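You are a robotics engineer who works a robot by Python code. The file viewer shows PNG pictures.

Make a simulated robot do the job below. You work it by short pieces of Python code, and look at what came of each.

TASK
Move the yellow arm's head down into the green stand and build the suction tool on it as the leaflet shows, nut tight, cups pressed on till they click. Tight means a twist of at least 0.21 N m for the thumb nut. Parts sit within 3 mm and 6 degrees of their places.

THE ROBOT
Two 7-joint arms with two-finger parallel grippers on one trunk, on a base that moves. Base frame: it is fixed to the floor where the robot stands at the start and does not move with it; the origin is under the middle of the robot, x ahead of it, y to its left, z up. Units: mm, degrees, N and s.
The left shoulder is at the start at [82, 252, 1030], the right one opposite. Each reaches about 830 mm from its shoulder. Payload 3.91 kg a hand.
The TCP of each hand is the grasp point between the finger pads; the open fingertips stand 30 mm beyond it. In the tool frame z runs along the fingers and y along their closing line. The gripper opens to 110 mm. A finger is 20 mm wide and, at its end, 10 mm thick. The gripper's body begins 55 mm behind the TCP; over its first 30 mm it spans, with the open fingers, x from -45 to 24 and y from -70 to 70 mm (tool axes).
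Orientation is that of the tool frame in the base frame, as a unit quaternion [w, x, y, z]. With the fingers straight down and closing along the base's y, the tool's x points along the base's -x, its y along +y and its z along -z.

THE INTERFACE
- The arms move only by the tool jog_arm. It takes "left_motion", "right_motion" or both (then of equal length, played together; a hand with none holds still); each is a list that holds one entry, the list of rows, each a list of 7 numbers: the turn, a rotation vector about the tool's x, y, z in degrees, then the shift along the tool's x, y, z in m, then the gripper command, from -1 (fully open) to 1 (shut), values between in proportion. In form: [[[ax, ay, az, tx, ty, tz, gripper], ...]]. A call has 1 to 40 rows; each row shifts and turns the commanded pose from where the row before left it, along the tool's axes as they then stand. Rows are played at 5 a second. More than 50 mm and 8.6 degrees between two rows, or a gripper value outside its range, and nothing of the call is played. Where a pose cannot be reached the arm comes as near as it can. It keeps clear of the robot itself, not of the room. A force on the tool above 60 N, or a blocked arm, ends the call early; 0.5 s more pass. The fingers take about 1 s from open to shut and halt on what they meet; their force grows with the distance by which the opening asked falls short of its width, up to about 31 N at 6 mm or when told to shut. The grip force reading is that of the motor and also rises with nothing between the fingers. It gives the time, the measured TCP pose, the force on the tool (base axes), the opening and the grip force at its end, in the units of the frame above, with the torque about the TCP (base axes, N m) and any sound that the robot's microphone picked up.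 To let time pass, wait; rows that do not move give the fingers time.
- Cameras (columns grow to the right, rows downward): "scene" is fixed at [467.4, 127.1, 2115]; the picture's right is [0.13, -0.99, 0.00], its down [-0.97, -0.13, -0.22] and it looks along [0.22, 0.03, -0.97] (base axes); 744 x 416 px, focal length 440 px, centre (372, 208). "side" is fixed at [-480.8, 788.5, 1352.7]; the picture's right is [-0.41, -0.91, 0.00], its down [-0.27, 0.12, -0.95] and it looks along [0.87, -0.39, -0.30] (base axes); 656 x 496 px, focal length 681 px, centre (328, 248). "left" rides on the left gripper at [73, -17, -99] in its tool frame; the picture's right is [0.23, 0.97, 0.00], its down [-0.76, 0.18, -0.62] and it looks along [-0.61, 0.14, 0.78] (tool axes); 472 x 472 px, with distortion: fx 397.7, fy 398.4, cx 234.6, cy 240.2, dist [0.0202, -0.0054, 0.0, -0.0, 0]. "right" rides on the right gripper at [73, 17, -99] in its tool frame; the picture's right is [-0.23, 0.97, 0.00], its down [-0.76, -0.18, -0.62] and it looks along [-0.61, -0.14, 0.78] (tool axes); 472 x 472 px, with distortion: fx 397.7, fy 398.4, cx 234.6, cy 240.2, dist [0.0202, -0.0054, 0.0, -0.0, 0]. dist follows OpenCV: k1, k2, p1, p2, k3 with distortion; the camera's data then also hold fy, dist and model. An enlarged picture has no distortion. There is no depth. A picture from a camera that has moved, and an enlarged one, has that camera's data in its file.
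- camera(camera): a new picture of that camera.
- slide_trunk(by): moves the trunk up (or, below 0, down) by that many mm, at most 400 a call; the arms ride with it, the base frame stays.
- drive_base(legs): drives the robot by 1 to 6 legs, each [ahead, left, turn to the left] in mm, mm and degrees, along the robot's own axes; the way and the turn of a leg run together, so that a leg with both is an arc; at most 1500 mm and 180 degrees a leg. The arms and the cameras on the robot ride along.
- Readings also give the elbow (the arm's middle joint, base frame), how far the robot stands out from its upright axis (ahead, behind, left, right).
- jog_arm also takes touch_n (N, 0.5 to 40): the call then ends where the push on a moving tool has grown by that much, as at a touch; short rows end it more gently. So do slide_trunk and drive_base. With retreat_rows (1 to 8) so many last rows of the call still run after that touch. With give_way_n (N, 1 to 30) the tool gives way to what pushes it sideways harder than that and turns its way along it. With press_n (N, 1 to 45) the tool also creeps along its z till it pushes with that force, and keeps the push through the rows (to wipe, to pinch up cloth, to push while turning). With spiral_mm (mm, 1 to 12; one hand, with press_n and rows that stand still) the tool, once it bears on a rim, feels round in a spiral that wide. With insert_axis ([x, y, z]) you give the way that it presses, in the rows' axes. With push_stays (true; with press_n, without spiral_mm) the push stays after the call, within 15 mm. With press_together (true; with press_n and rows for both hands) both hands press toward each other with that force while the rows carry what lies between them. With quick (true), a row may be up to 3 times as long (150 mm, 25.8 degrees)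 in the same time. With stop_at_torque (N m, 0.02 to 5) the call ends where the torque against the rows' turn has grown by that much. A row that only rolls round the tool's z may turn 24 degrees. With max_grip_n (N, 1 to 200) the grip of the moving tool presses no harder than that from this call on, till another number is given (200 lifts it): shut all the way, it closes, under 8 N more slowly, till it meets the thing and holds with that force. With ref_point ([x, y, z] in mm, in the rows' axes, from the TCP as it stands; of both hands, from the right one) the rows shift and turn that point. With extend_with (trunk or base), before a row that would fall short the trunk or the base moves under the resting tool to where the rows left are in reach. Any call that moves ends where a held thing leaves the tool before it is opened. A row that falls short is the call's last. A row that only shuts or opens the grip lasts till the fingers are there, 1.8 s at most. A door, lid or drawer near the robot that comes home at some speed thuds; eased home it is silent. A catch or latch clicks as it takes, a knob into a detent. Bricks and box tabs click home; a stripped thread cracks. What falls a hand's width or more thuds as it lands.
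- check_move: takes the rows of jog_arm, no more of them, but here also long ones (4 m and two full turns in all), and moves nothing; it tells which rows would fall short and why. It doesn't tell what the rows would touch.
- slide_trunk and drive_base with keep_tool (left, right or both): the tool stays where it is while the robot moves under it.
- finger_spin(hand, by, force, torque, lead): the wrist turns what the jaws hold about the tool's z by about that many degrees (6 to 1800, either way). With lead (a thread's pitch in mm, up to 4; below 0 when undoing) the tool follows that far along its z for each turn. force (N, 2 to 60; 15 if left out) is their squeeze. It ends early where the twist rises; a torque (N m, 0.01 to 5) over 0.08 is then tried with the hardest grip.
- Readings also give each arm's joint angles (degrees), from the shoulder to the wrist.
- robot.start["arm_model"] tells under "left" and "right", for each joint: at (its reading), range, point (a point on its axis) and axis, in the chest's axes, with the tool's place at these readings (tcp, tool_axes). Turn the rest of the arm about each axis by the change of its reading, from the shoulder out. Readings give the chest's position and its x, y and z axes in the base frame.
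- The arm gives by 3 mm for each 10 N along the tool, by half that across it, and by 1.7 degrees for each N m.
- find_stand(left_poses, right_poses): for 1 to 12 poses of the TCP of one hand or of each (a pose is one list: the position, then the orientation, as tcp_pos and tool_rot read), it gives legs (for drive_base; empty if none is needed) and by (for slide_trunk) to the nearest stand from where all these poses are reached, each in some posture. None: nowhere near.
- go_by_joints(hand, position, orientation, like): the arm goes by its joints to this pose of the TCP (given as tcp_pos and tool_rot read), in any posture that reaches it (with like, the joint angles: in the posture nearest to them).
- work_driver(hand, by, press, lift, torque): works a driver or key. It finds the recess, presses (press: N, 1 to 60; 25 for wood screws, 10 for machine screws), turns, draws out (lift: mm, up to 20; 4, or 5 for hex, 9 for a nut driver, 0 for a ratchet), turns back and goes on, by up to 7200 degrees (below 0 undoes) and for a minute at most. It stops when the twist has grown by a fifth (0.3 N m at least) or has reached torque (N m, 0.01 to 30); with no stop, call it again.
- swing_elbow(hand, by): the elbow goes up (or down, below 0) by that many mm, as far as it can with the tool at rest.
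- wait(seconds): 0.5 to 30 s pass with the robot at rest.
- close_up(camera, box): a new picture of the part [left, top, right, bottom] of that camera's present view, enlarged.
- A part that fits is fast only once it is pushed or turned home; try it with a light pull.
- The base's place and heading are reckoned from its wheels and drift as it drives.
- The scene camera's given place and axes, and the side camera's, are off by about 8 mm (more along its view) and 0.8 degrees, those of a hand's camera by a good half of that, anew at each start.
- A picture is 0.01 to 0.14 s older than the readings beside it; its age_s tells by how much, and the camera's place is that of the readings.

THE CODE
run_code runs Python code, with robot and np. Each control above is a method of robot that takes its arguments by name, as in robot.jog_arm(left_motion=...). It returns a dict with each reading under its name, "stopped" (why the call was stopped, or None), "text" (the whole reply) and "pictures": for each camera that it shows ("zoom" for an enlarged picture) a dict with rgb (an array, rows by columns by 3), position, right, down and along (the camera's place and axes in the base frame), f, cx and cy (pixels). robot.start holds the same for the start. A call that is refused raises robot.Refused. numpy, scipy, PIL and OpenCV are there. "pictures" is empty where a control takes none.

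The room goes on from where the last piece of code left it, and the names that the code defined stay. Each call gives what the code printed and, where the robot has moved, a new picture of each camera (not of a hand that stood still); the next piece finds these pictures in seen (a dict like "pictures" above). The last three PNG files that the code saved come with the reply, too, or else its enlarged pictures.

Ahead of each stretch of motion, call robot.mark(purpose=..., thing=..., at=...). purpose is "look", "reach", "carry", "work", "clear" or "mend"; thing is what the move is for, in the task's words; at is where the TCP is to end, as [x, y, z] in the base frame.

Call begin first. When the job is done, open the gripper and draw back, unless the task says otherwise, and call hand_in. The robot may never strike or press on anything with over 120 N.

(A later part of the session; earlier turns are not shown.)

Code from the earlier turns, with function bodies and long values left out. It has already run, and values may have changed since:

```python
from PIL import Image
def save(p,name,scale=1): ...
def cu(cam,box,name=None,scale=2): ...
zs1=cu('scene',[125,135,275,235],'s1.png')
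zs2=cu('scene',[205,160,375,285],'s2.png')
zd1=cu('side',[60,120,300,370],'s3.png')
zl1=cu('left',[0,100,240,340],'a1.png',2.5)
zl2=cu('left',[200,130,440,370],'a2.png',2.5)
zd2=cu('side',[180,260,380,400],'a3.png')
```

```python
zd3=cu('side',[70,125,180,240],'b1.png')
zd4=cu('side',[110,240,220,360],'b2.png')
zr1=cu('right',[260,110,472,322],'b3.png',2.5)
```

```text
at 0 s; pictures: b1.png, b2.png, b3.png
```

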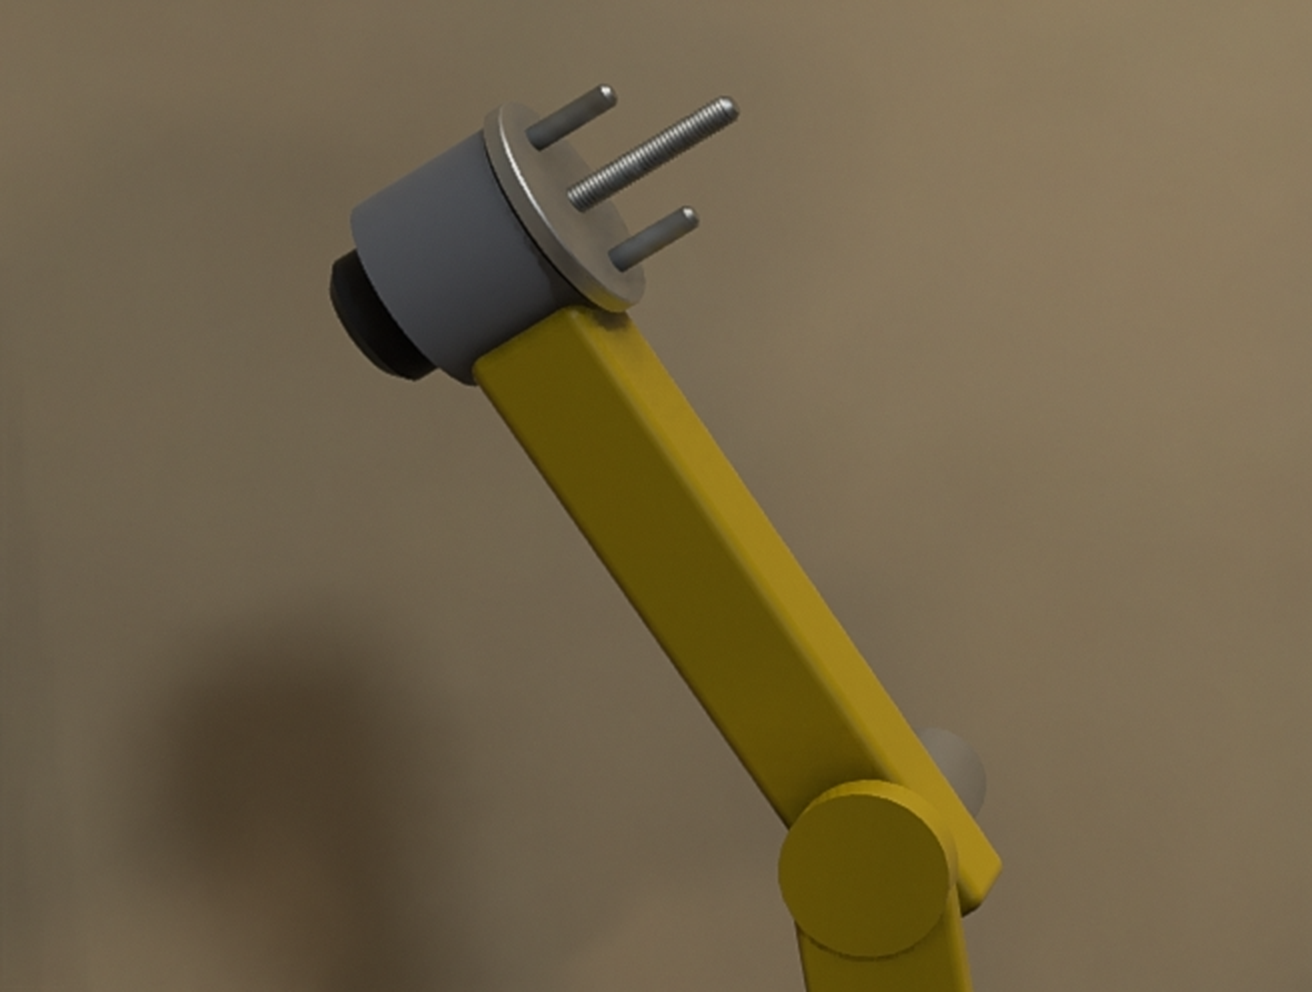

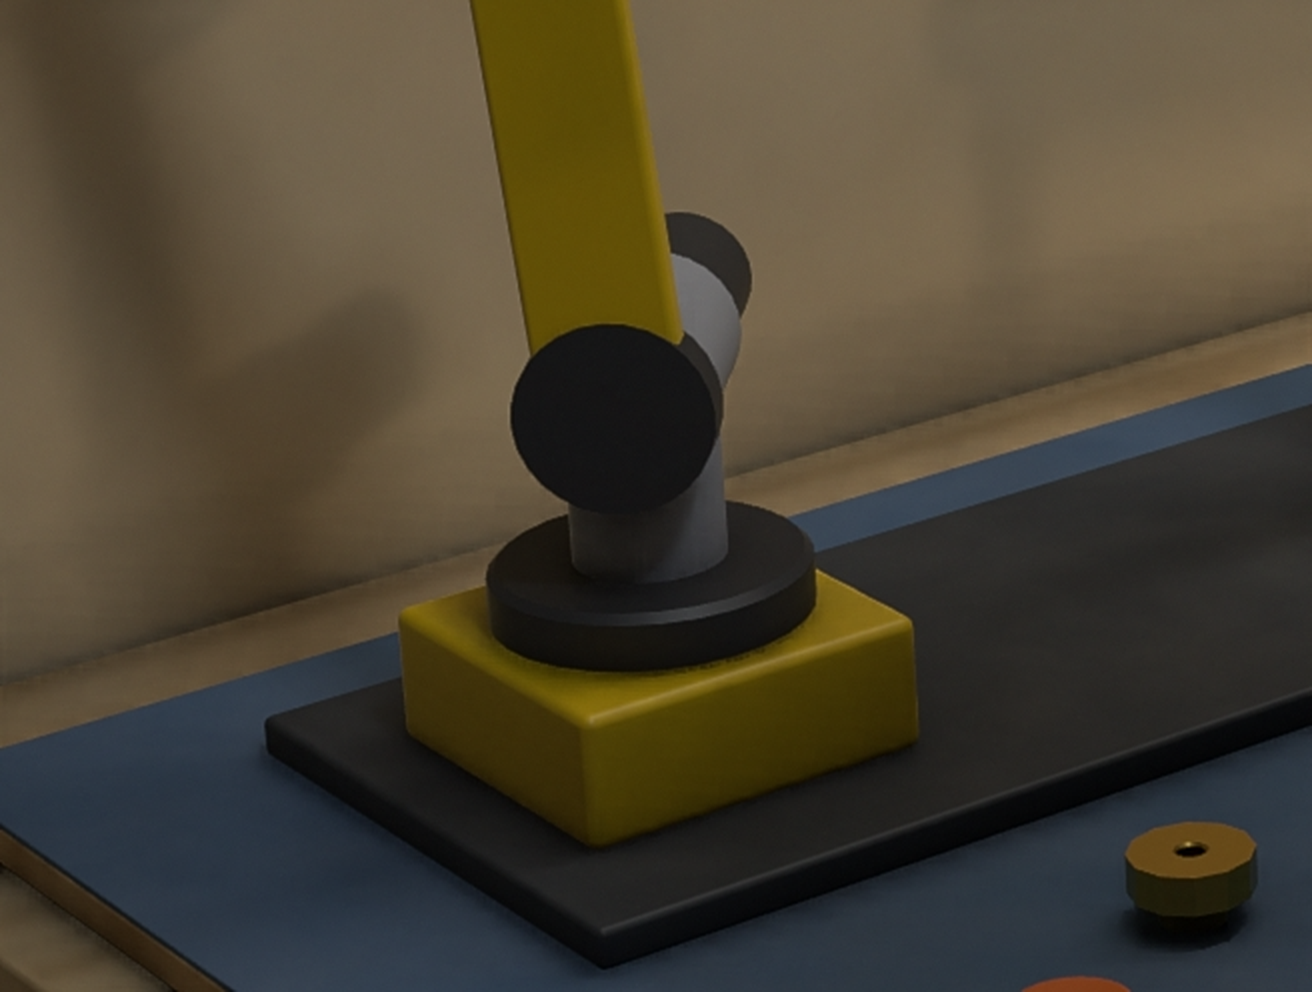

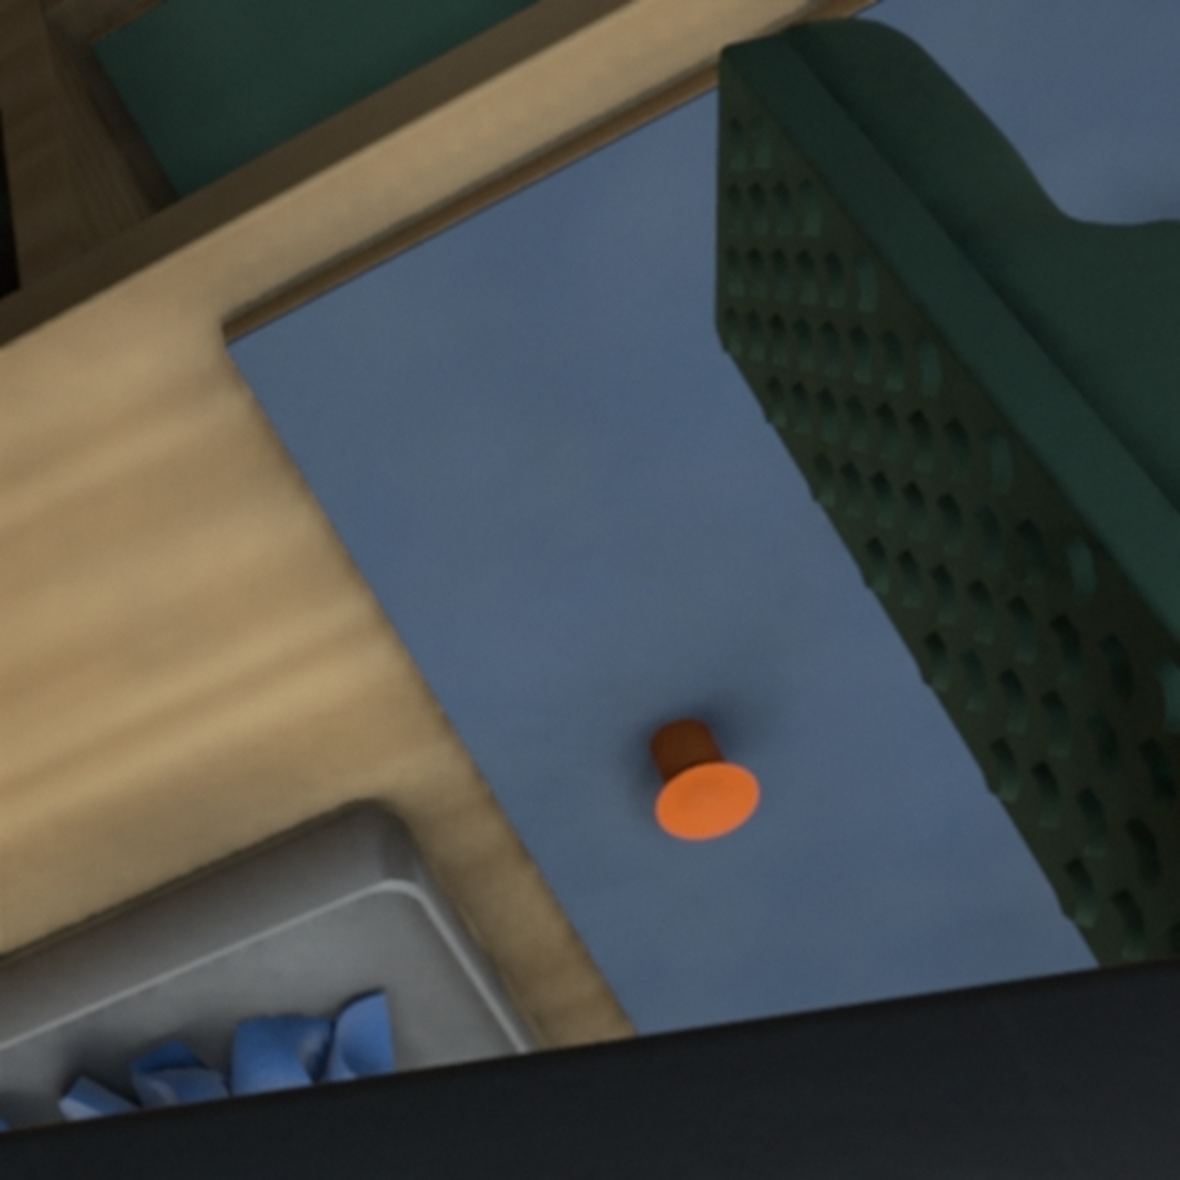

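```python
from scipy.spatial.transform import Rotation as Rot
from scipy.optimize import least_squares
np.set_printoptions(precision=2,suppress=True,linewidth=160)
def camR(z):
    M=np.stack([z['right'],z['down'],z['along']],1).astype(float)
    u,s,vt=np.linalg.svd(M); return u@vt
CORR={c:np.zeros(6) for c in ('scene','side','left','right')}
def campose(z,cam,corr=None):
    c=(corr or CORR)[cam]; R=camR(z)
    return np.array(z['position'],float)+R@c[:3], R@Rot.from_rotvec(np.radians(c[3:])).as_matrix()
def proj(z,cam,P,s=1,corr=None):
    p,R=campose(z,cam,corr); q=(np.asarray(P,float)-p)@R
    return np.stack([z['f']*q[...,0]/q[...,2]+z['cx'], z['f']*q[...,1]/q[...,2]+z['cy']],-1)*s
def ray(z,cam,uv,s=1):
    p,R=campose(z,cam); d=R@np.array([(uv[0]/s-z['cx'])/z['f'],(uv[1]/s-z['cy'])/z['f'],1]); return p,d/np.linalg.norm(d)
def onz(z,cam,uv,s,h):
    p,d=ray(z,cam,uv,s); return p+d*(h-p[2])/d[2]
def tri(obs):
    A=np.zeros((3,3));b=np.zeros(3)
    for z,cam,uv,s in obs:
        p,d=ray(z,cam,uv,s); M=np.eye(3)-np.outer(d,d); A+=M;b+=M@p
    return np.linalg.solve(A,b)
OBS={}
def add(z,cam,s,**kw):
    for k,uv in kw.items(): OBS.setdefault(k,[]).append((z,cam,uv,s))
add(zs2,'scene',2,nut=(470,581),cupL=(327.5,737.5),cupR=(1155,290),pC=(735,538),pL=(703.5,535),pR=(766,541),bC=(931.5,471.5),bL=(902.5,484),bR=(960.5,459),nL=(852,501),nR=(1006,434),
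    lFL=(737,327),lFR=(890,297),lNR=(894,323),lNL=(742,354),stand=(735,115),matNR=(1336,638),bpNL=(218,493),bpNR=(920,352),foot=(794,214))
add(zd2,'side',2,nut=(326,579),cupL=(231.5,704),cupR=(1018.5,204),pL=(624.5,489.5),pC=(670.5,481),pR=(715.5,472),bL=(854.5,387),bC=(881.5,372.5),bR=(908,358),nL=(809,382),nR=(951.5,305.5),
    lFL=(513,372),lFR=(695,313),lNR=(715,324),lNL=(532,385),bpNR=(770,334),foot=(511.5,288))
add(zl1,'left',2.5,pR=(755.5,610.5),pC=(813,619),pL=(869.5,628),bR=(411.5,709.5),bC=(460.5,696),bL=(509.5,682),nR=(320.5,756),nL=(584,683),cupR=(113,923.5),lNR=(569,887),lNL=(820,866),lFL=(829,899),lFR=(583,921),bpNR=(520,845))
add(zl2,'left',2.5,nut=(310.5,454),cupL=(611.5,238),bpNL=(737,594),matFL=(881,1017))
add(zr1,'right',2.5,cupR=(707.5,801),matNR=(226,345))
add(zd1,'side',2,stand=(958,423),matFL=(247,848))
add(zd4,'side',2,bpNL=(603,933))
add(zd3,'side',2,studtip=(733,106),studbase=(577,199),pin1tip=(612,92),pin2tip=(694,214))
add(zs1,'scene',2,studtip=(453,240),studbase=(383,208),pin1tip=(375,198),pin2tip=(461,250))
EXTRA=[]
def bundle(verbose=True):
    global CORR,PT
    names=[k for k in OBS if len(OBS[k])>1]
    cams=list(CORR)
    x0=np.concatenate([CORR[c] for c in cams]+[tri(OBS[k]) for k in names])
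    def un(x): return {c:x[6*i:6*i+6] for i,c in enumerate(cams)},{k:x[24+3*i:27+3*i] for i,k in enumerate(names)}
    def res(x):
        C,P=un(x); r=[]
        for c in cams:
            sg=np.array([5,5,8,.5,.5,.5])*(1 if c in('scene','side') else .55); r+=list(C[c]/sg)
        for k in names:
            for z,cam,uv,s in OBS[k]: r+=list((proj(z,cam,P[k],s,C)-uv)/z.get('sig',1.5))
        for grp in (('cupL','cupR'),('pL','pC','pR'),('bL','bC','bR'),('nL','nR'),('lFL','lFR','lNL','lNR','bpNL','bpNR'),('matNR','matFL')):
            zz=np.array([P[k][2] for k in grp]); r+=list((zz-zz.mean())/0.3)
        for f in EXTRA: r+=list(f(C,P))
        return np.array(r)
    s=least_squares(res,x0,loss='soft_l1',f_scale=2); CORR,PT=un(s.x)
    if verbose:
        print('cost',s.cost,len(s.fun)); 
        for c in cams: print(c,CORR[c])
        for k in names: print(k,PT[k],[np.round(np.linalg.norm(proj(z,cam,PT[k],s_)-uv),1).item() for z,cam,uv,s_ in OBS[k]])
bundle()
zg1=cu('scene',[190,280,290,370],'g1.png'); zg2=cu('side',[440,70,570,190],'g2.png'); zg3=cu('left',[0,0,472,472],'g3.png',2.5)
```

```text
cost 20.890995942653863 178
scene [ 7.24  2.27 -4.36 -0.36  0.37  0.23]
side [ 5.32 -4.93  0.17 -0.16 -0.03 -0.25]
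left [ 1.55 -0.56  4.68  0.07 -0.04  0.33]
right [ 1.92  0.07  0.14  0.01  0.17 -0.03]
nut [587.16 491.84 836.72] [0.2, 0.7, 0.5]
cupL [511.94 537.98 844.19] [1.0, 0.2, 0.5]
cupR [754.46 210.62 844.16] [0.9, 0.2, 0.4, 0.2]
pC [621.67 380.77 831.37] [0.2, 0.3, 0.3]
pL [621.33 394.69 831.38] [0.5, 0.4, 0.5]
pR [622.17 366.86 831.4 ] [0.3, 0.1, 0.3]
bC [661.69 298.34 835.47] [0.3, 0.1, 0.2]
bL [654.48 310.13 835.5 ] [0.5, 0.1, 0.3]
bR [668.88 286.47 835.46] [0.3, 0.4, 0.5]
nL [642.69 329.67 844.94] [0.3, 0.7, 0.4]
nR [680.81 266.98 844.89] [0.9, 0.2, 0.6]
lFL [716.57 396.19 830.7 ] [0.6, 0.7, 0.4]
lFR [739.37 330.15 830.77] [0.9, 4.3, 3.2]
lNR [727.65 326.48 830.71] [0.8, 1.0, 0.2]
lNL [704.96 392.69 830.56] [2.1, 4.2, 1.3]
stand [771.35 377.78 988.86] [0.2, 0.2]
matNR [613.23 110.89 820.17] [0.3, 0.2]
bpNL [610.49 612.06 830.4 ] [3.1, 1.2, 0.7]
bpNR [715.22 312.98 830.44] [1.1, 1.0, 0.6]
foot [770.33 378.46 835.72] [0.0, 0.0]
matFL [772.79 732.88 820.2 ] [0.1, 0.2]
studtip [ 712.54  609.11 1187.26] [0.0, 0.0]
studbase [ 723.65  639.1  1169.21] [1.1, 1.5]
pin1tip [ 720.54  630.84 1190.13] [0.1, 0.1]
pin2tip [ 715.77  617.73 1165.92] [0.6, 0.9]
at 0 s; pictures: g1.png, g2.png, g3.png
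```

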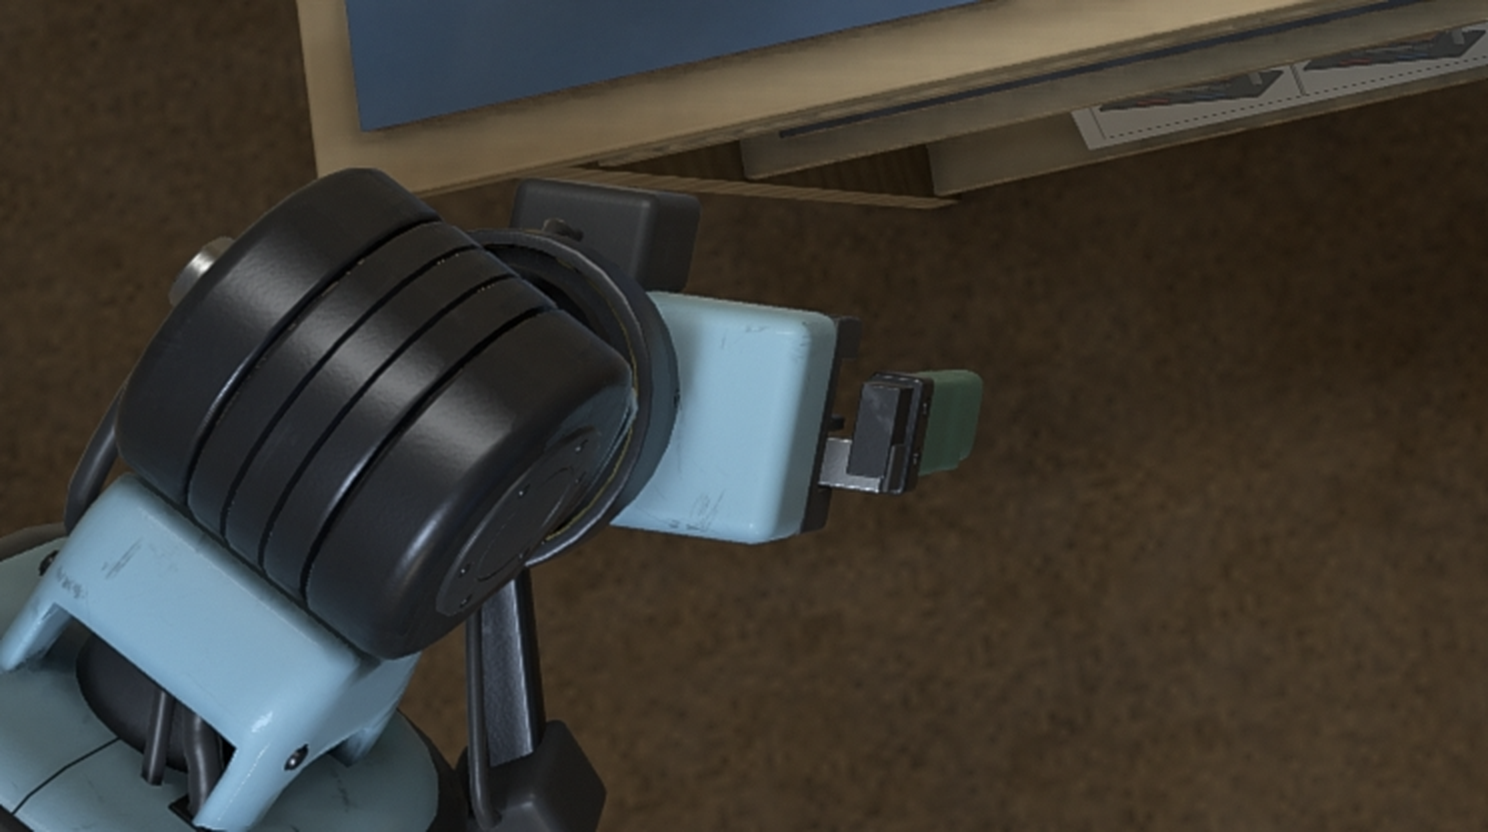

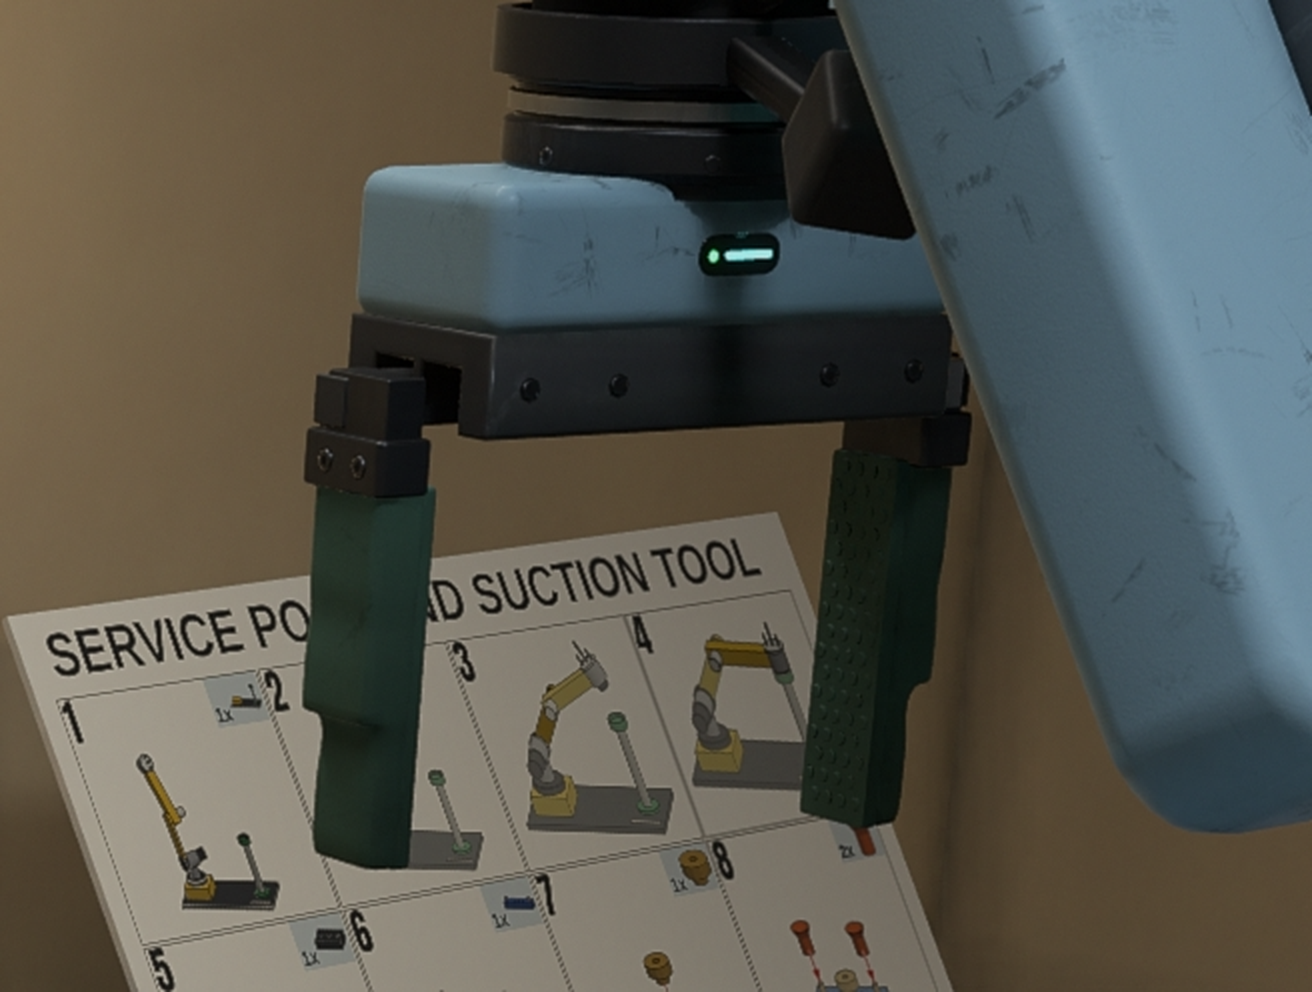

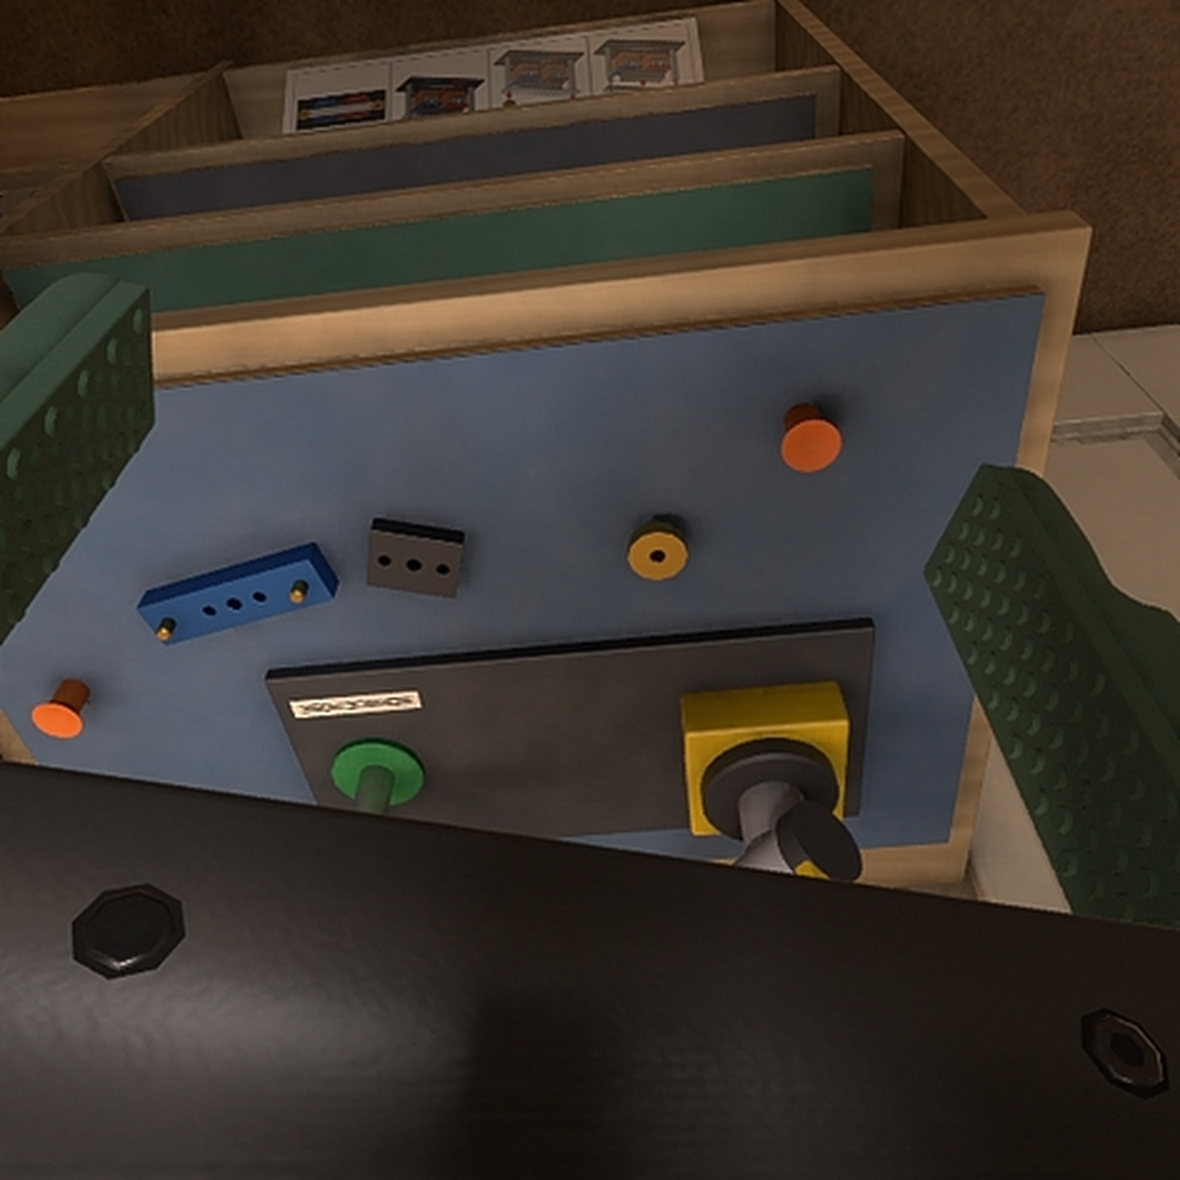

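```python
def q2R(q): return Rot.from_quat([q[1],q[2],q[3],q[0]]).as_matrix()
def R2q(R):
    q=Rot.from_matrix(R).as_quat(); return [q[3],q[0],q[1],q[2]]
S=robot.start
def tool(st,h): return np.array(st[h+'_tcp_pos'],float),q2R(st[h+'_tool_rot'])
for h,z,cam,s in (('left',zg3,'left',2.5),('left',zl1,'left',2.5),('left',zl2,'left',2.5),('right',zr1,'right',2.5),('right',zg2,'side',2),('left',zg1,'scene',2)):
    p,R=tool(S,h)
    print(h,cam,[ (x,y,proj(z,cam,p+R@np.array([x,y,30]),s).round().tolist()) for y in(-55,55) for x in(10,-10)])
```

```text
left left [(10, -55, [170.0, 300.0]), (-10, -55, [175.0, 433.0]), (10, 55, [955.0, 460.0]), (-10, 55, [898.0, 568.0])]
left left [(10, -55, [335.0, 99.0]), (-10, -55, [344.0, 361.0]), (10, 55, [1874.0, 414.0]), (-10, 55, [1763.0, 626.0])]
left left [(10, -55, [-645.0, -48.0]), (-10, -55, [-636.0, 214.0]), (10, 55, [894.0, 268.0]), (-10, 55, [783.0, 480.0])]
right right [(10, -55, [-1015.0, 416.0]), (-10, -55, [-887.0, 649.0]), (10, 55, [661.0, 57.0]), (-10, 55, [663.0, 344.0])]
right side [(10, -55, [846.0, 844.0]), (-10, -55, [782.0, 827.0]), (10, 55, [400.0, 887.0]), (-10, 55, [340.0, 868.0])]
left scene [(10, -55, [939.0, 442.0]), (-10, -55, [953.0, 358.0]), (10, 55, [495.0, 383.0]), (-10, 55, [512.0, 300.0])]
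at 0 s; pictures: none, as the robot has not moved
```

```python
add(zd4,'side',2,sh=(613,419),yFL=(399,610),yNL=(590,722),yNR=(914,619))
add(zd3,'side',2,el=(863,875))
add(zs1,'scene',2,yFL=(812,491),yNR=(1077,668),yNL=(841,713),el=(673,513),sh=(846,621))
add(zl2,'left',2.5,yNL=(686,778),yNR=(364,806),sh=(642,1014))
add(zg3,'left',2.5,matNL=(1044,294)); add(zg1,'scene',2,matNL=(362,131))
# finger observations: (picture,cam,scale,tcp,R,opening,sx,sy,uv)
FO=[]
pl,Rl=tool(S,'left'); pr,Rr=tool(S,'right')
FO+=[(zl1,'left',2.5,pl,Rl,109.9,1,-1,(295,74)),(zl1,'left',2.5,pl,Rl,109.9,-1,-1,(305,345)),(zl2,'left',2.5,pl,Rl,109.9,1,1,(947,273)),(zl2,'left',2.5,pl,Rl,109.9,-1,1,(831,487)),
 (zr1,'right',2.5,pr,Rr,109.9,1,1,(720,48)),(zr1,'right',2.5,pr,Rr,109.9,-1,1,(715,330)),
 (zg2,'side',2,pr,Rr,109.9,1,-1,(868,827)),(zg2,'side',2,pr,Rr,109.9,-1,-1,(801,810)),(zg2,'side',2,pr,Rr,109.9,1,1,(408,867))]
FG=np.array([10,1.5,29.])
def bundle(verbose=True,show=None):
    global CORR,PT,FG
    names=[k for k in OBS if len(OBS[k])>1]
    cams=list(CORR)
    x0=np.concatenate([CORR[c] for c in cams]+[tri(OBS[k]) for k in names]+[FG])
    def un(x): return {c:x[6*i:6*i+6] for i,c in enumerate(cams)},{k:x[24+3*i:27+3*i] for i,k in enumerate(names)}
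    def res(x):
        C,P=un(x); r=[]; g=x[-3:]
        for c in cams:
            sg=np.array([5,5,8,.5,.5,.5])*(1 if c in('scene','side') else .55); r+=list(C[c]/sg)
        for k in names:
            for z,cam,uv,s in OBS[k]: r+=list((proj(z,cam,P[k],s,C)-uv)/(z.get('sig',1.5)*(3 if k in('sh','el') else 1)))
        for grp in GRP:
            zz=np.array([P[k][2] for k in grp]); r+=list((zz-zz.mean())/0.3)
        r+=list((P['stand']-P['foot'])[:2]/0.4)
        r+=list((g-[10,1,30])/[.5,1.5,1.])
        for z,cam,s,p,R,o,sx,sy,uv in FO:
            r+=list((proj(z,cam,p+R@np.array([sx*g[0],sy*(o/2+g[1]),g[2]]),s,C)-uv)/(3 if cam=='side' else 5))
        return np.array(r)
    s=least_squares(res,x0,loss='soft_l1',f_scale=2); CORR,PT=un(s.x); FG=s.x[-3:]
    if verbose:
        print('cost',s.cost,len(s.fun),FG, s.fun[-2*len(FO):]); 
        for c in cams: print(c,CORR[c])
        for k in (show or names): print(k,PT[k],[np.round(np.linalg.norm(proj(z,cam,PT[k],s_)-uv),1).item() for z,cam,uv,s_ in OBS[k]])
GRP=[('cupL','cupR'),('pL','pC','pR'),('bL','bC','bR'),('nL','nR'),('lFL','lFR','lNL','lNR','bpNL','bpNR'),('matNR','matFL','matNL'),('yFL','yNL','yNR')]
bundle()
```

```text
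cost 31.203795683313096 235 [ 9.76  1.17 29.67] [-0.29  0.36  0.03 -0.01  0.18 -0.24 -0.02 -0.17 -0.23 -0.47  0.11  0.51 -0.95 -0.06  0.48 -0.08 -0.    0.44]
scene [ 6.47  3.76 -2.29 -0.16  0.44  0.14]
side [ 5.49 -2.33  2.52 -0.22 -0.12 -0.42]
left [ 0.64 -0.54 10.22  0.2   0.02  0.14]
right [ 0.55  0.18  2.68  0.02  0.23 -0.06]
nut [590.56 492.2  830.7 ] [0.2, 0.8, 0.8]
cupL [514.96 538.24 838.31] [0.5, 0.3, 0.1]
cupR [759.22 210.69 838.32] [0.5, 0.4, 0.4, 0.5]
pC [625.48 380.92 825.47] [0.1, 0.2, 0.1]
pL [625.08 394.88 825.48] [0.5, 0.5, 0.6]
pR [626.02 366.97 825.51] [0.3, 0.1, 0.2]
bC [665.82 298.39 829.67] [0.3, 0.2, 0.3]
bL [658.55 310.19 829.7 ] [0.5, 0.2, 0.4]
bR [673.07 286.51 829.66] [0.2, 0.5, 0.5]
nL [646.66 329.77 839.18] [0.3, 0.5, 0.3]
nR [685.08 267.02 839.13] [0.6, 0.1, 0.5]
lFL [720.66 396.64 824.56] [0.4, 0.8, 0.3]
lFR [743.78 330.49 824.64] [0.9, 4.5, 3.2]
lNR [732.03 326.75 824.6 ] [0.8, 1.1, 0.2]
lNL [709.04 393.12 824.43] [1.9, 4.0, 1.3]
stand [775.14 378.75 983.24] [0.6, 0.1]
matNR [617.29 110.03 813.57] [1.1, 0.6]
bpNL [613.44 612.77 824.25] [4.3, 1.5, 0.6]
bpNR [719.61 313.17 824.34] [1.0, 0.7, 0.6]
foot [775.07 378.83 829.33] [0.7, 0.1]
matFL [775.47 734.24 813.62] [0.1, 0.2]
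studtip [ 715.21  610.87 1181.84] [0.0, 0.0]
studbase [ 726.38  640.9  1163.69] [1.3, 1.9]
pin1tip [ 723.2   632.67 1184.68] [0.1, 0.1]
pin2tip [ 718.51  619.47 1160.45] [0.6, 0.8]
sh [674.05 592.39 914.39] [3.4, 8.8, 1.8]
yFL [728.11 634.22 855.85] [0.1, 0.1]
yNL [650.24 606.72 855.9 ] [1.4, 1.6, 0.9]
yNR [678.11 529.44 855.83] [1.6, 3.3, 1.3]
el [ 678.74  602.61 1032.91] [0.4, 0.6]
matNL [439.05 615.05 813.64] [1.0, 0.7]
at 0 s; pictures: none, as the robot has not moved
```

```python
from PIL import ImageDraw
UP=np.array([0,0,1.])
def az(a): return np.array([np.cos(np.radians(a)),np.sin(np.radians(a)),0])
ARM=dict(B=np.array([703.1,581.9,914.4]),L1=119.3,L2=139.3)
def armf(yaw,t1,e2):
    r=az(yaw); el=ARM['B']+ARM['L1']*(r*np.sin(np.radians(t1))+UP*np.cos(np.radians(t1)))
    f=r*np.cos(np.radians(e2))+UP*np.sin(np.radians(e2)); n=-r*np.sin(np.radians(e2))+UP*np.cos(np.radians(e2))
    return el,f,np.cross(n,f),n
def circ(c,a,b,r,N=48): 
    t=np.linspace(0,2*np.pi,N+1)[:,None]; return c+r*(np.cos(t)*a+np.sin(t)*b)
def overlay(z,cam,curves,name,s=2):
    im=Image.fromarray(np.asarray(z['rgb']).astype(np.uint8)); im=im.resize((int(im.width*s),int(im.height*s)),Image.LANCZOS); d=ImageDraw.Draw(im)
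    for c in curves: d.line([tuple(u) for u in proj(z,cam,np.array(c),s)],fill=(255,0,255),width=1)
    im.save(name)
X=np.array([1.,0,0]);Y=np.array([0,1.,0])
def armcurves(yaw,t1,e2):
    el,f,l,n=armf(yaw,t1,e2); h=el+ARM['L2']*f
    C=[circ(h+19*n,f,l,23),circ(h-16*n,f,l,21),circ(h-28*n,f,l,13),[h+19*n,h+56*n]]
    for a in(-13,13):
        for b in(-13,13): C.append([el-15*f+a*l+b*n,h-20*f+a*l+b*n])
    C+=[circ(el+25*l,f,n,18),circ(ARM['B']+30*l,f,n,22),circ(PT['stand'],X,Y,21),circ(PT['stand'],X,Y,16),circ(PT['stand']-8*UP,X,Y,16),circ(ARM['B']-46*UP,X,Y,37)]
    return C
C=armcurves(69.5,5.4,60.4)
overlay(zd3,'side',C,'o1.png');overlay(zs1,'scene',C,'o2.png');overlay(zd1,'side',C,'o3.png')
def grippose(yaw,t1,e2,along=90,depth=20):
    el,f,l,n=armf(yaw,t1,e2); R=np.stack([-f,np.cross(-n,-f),-n],1); return el+along*f+depth*n,R
def down(xaz): 
    x=az(xaz); return np.stack([x,np.cross(-UP,x),-UP],1)
def P7(p,R): return [float(v) for v in list(p)+R2q(R)]
poses=[grippose(69.5,5.4,60.4),grippose(0,5.4,60.4),grippose(-70.5,5.4,60.4),grippose(-70.5,40,25),grippose(-70.5,40,0),
 ([625,381,846],down(92)),([666,298,846],down(121.5)),([590,492,850],down(130)),([515,538,850],down(130)),([759,211,850],down(130)),([786,345,1120],down(109.5)),([775,379,1080],down(200))]
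print(robot.find_stand(left_poses=[P7(*p) for p in poses])['text'])
```

```text
legs: [[300.0, 75.0, 0.0]]
by: 100.0
at 0 s; pictures: scene, side, o1.png, o2.png, o3.png
```

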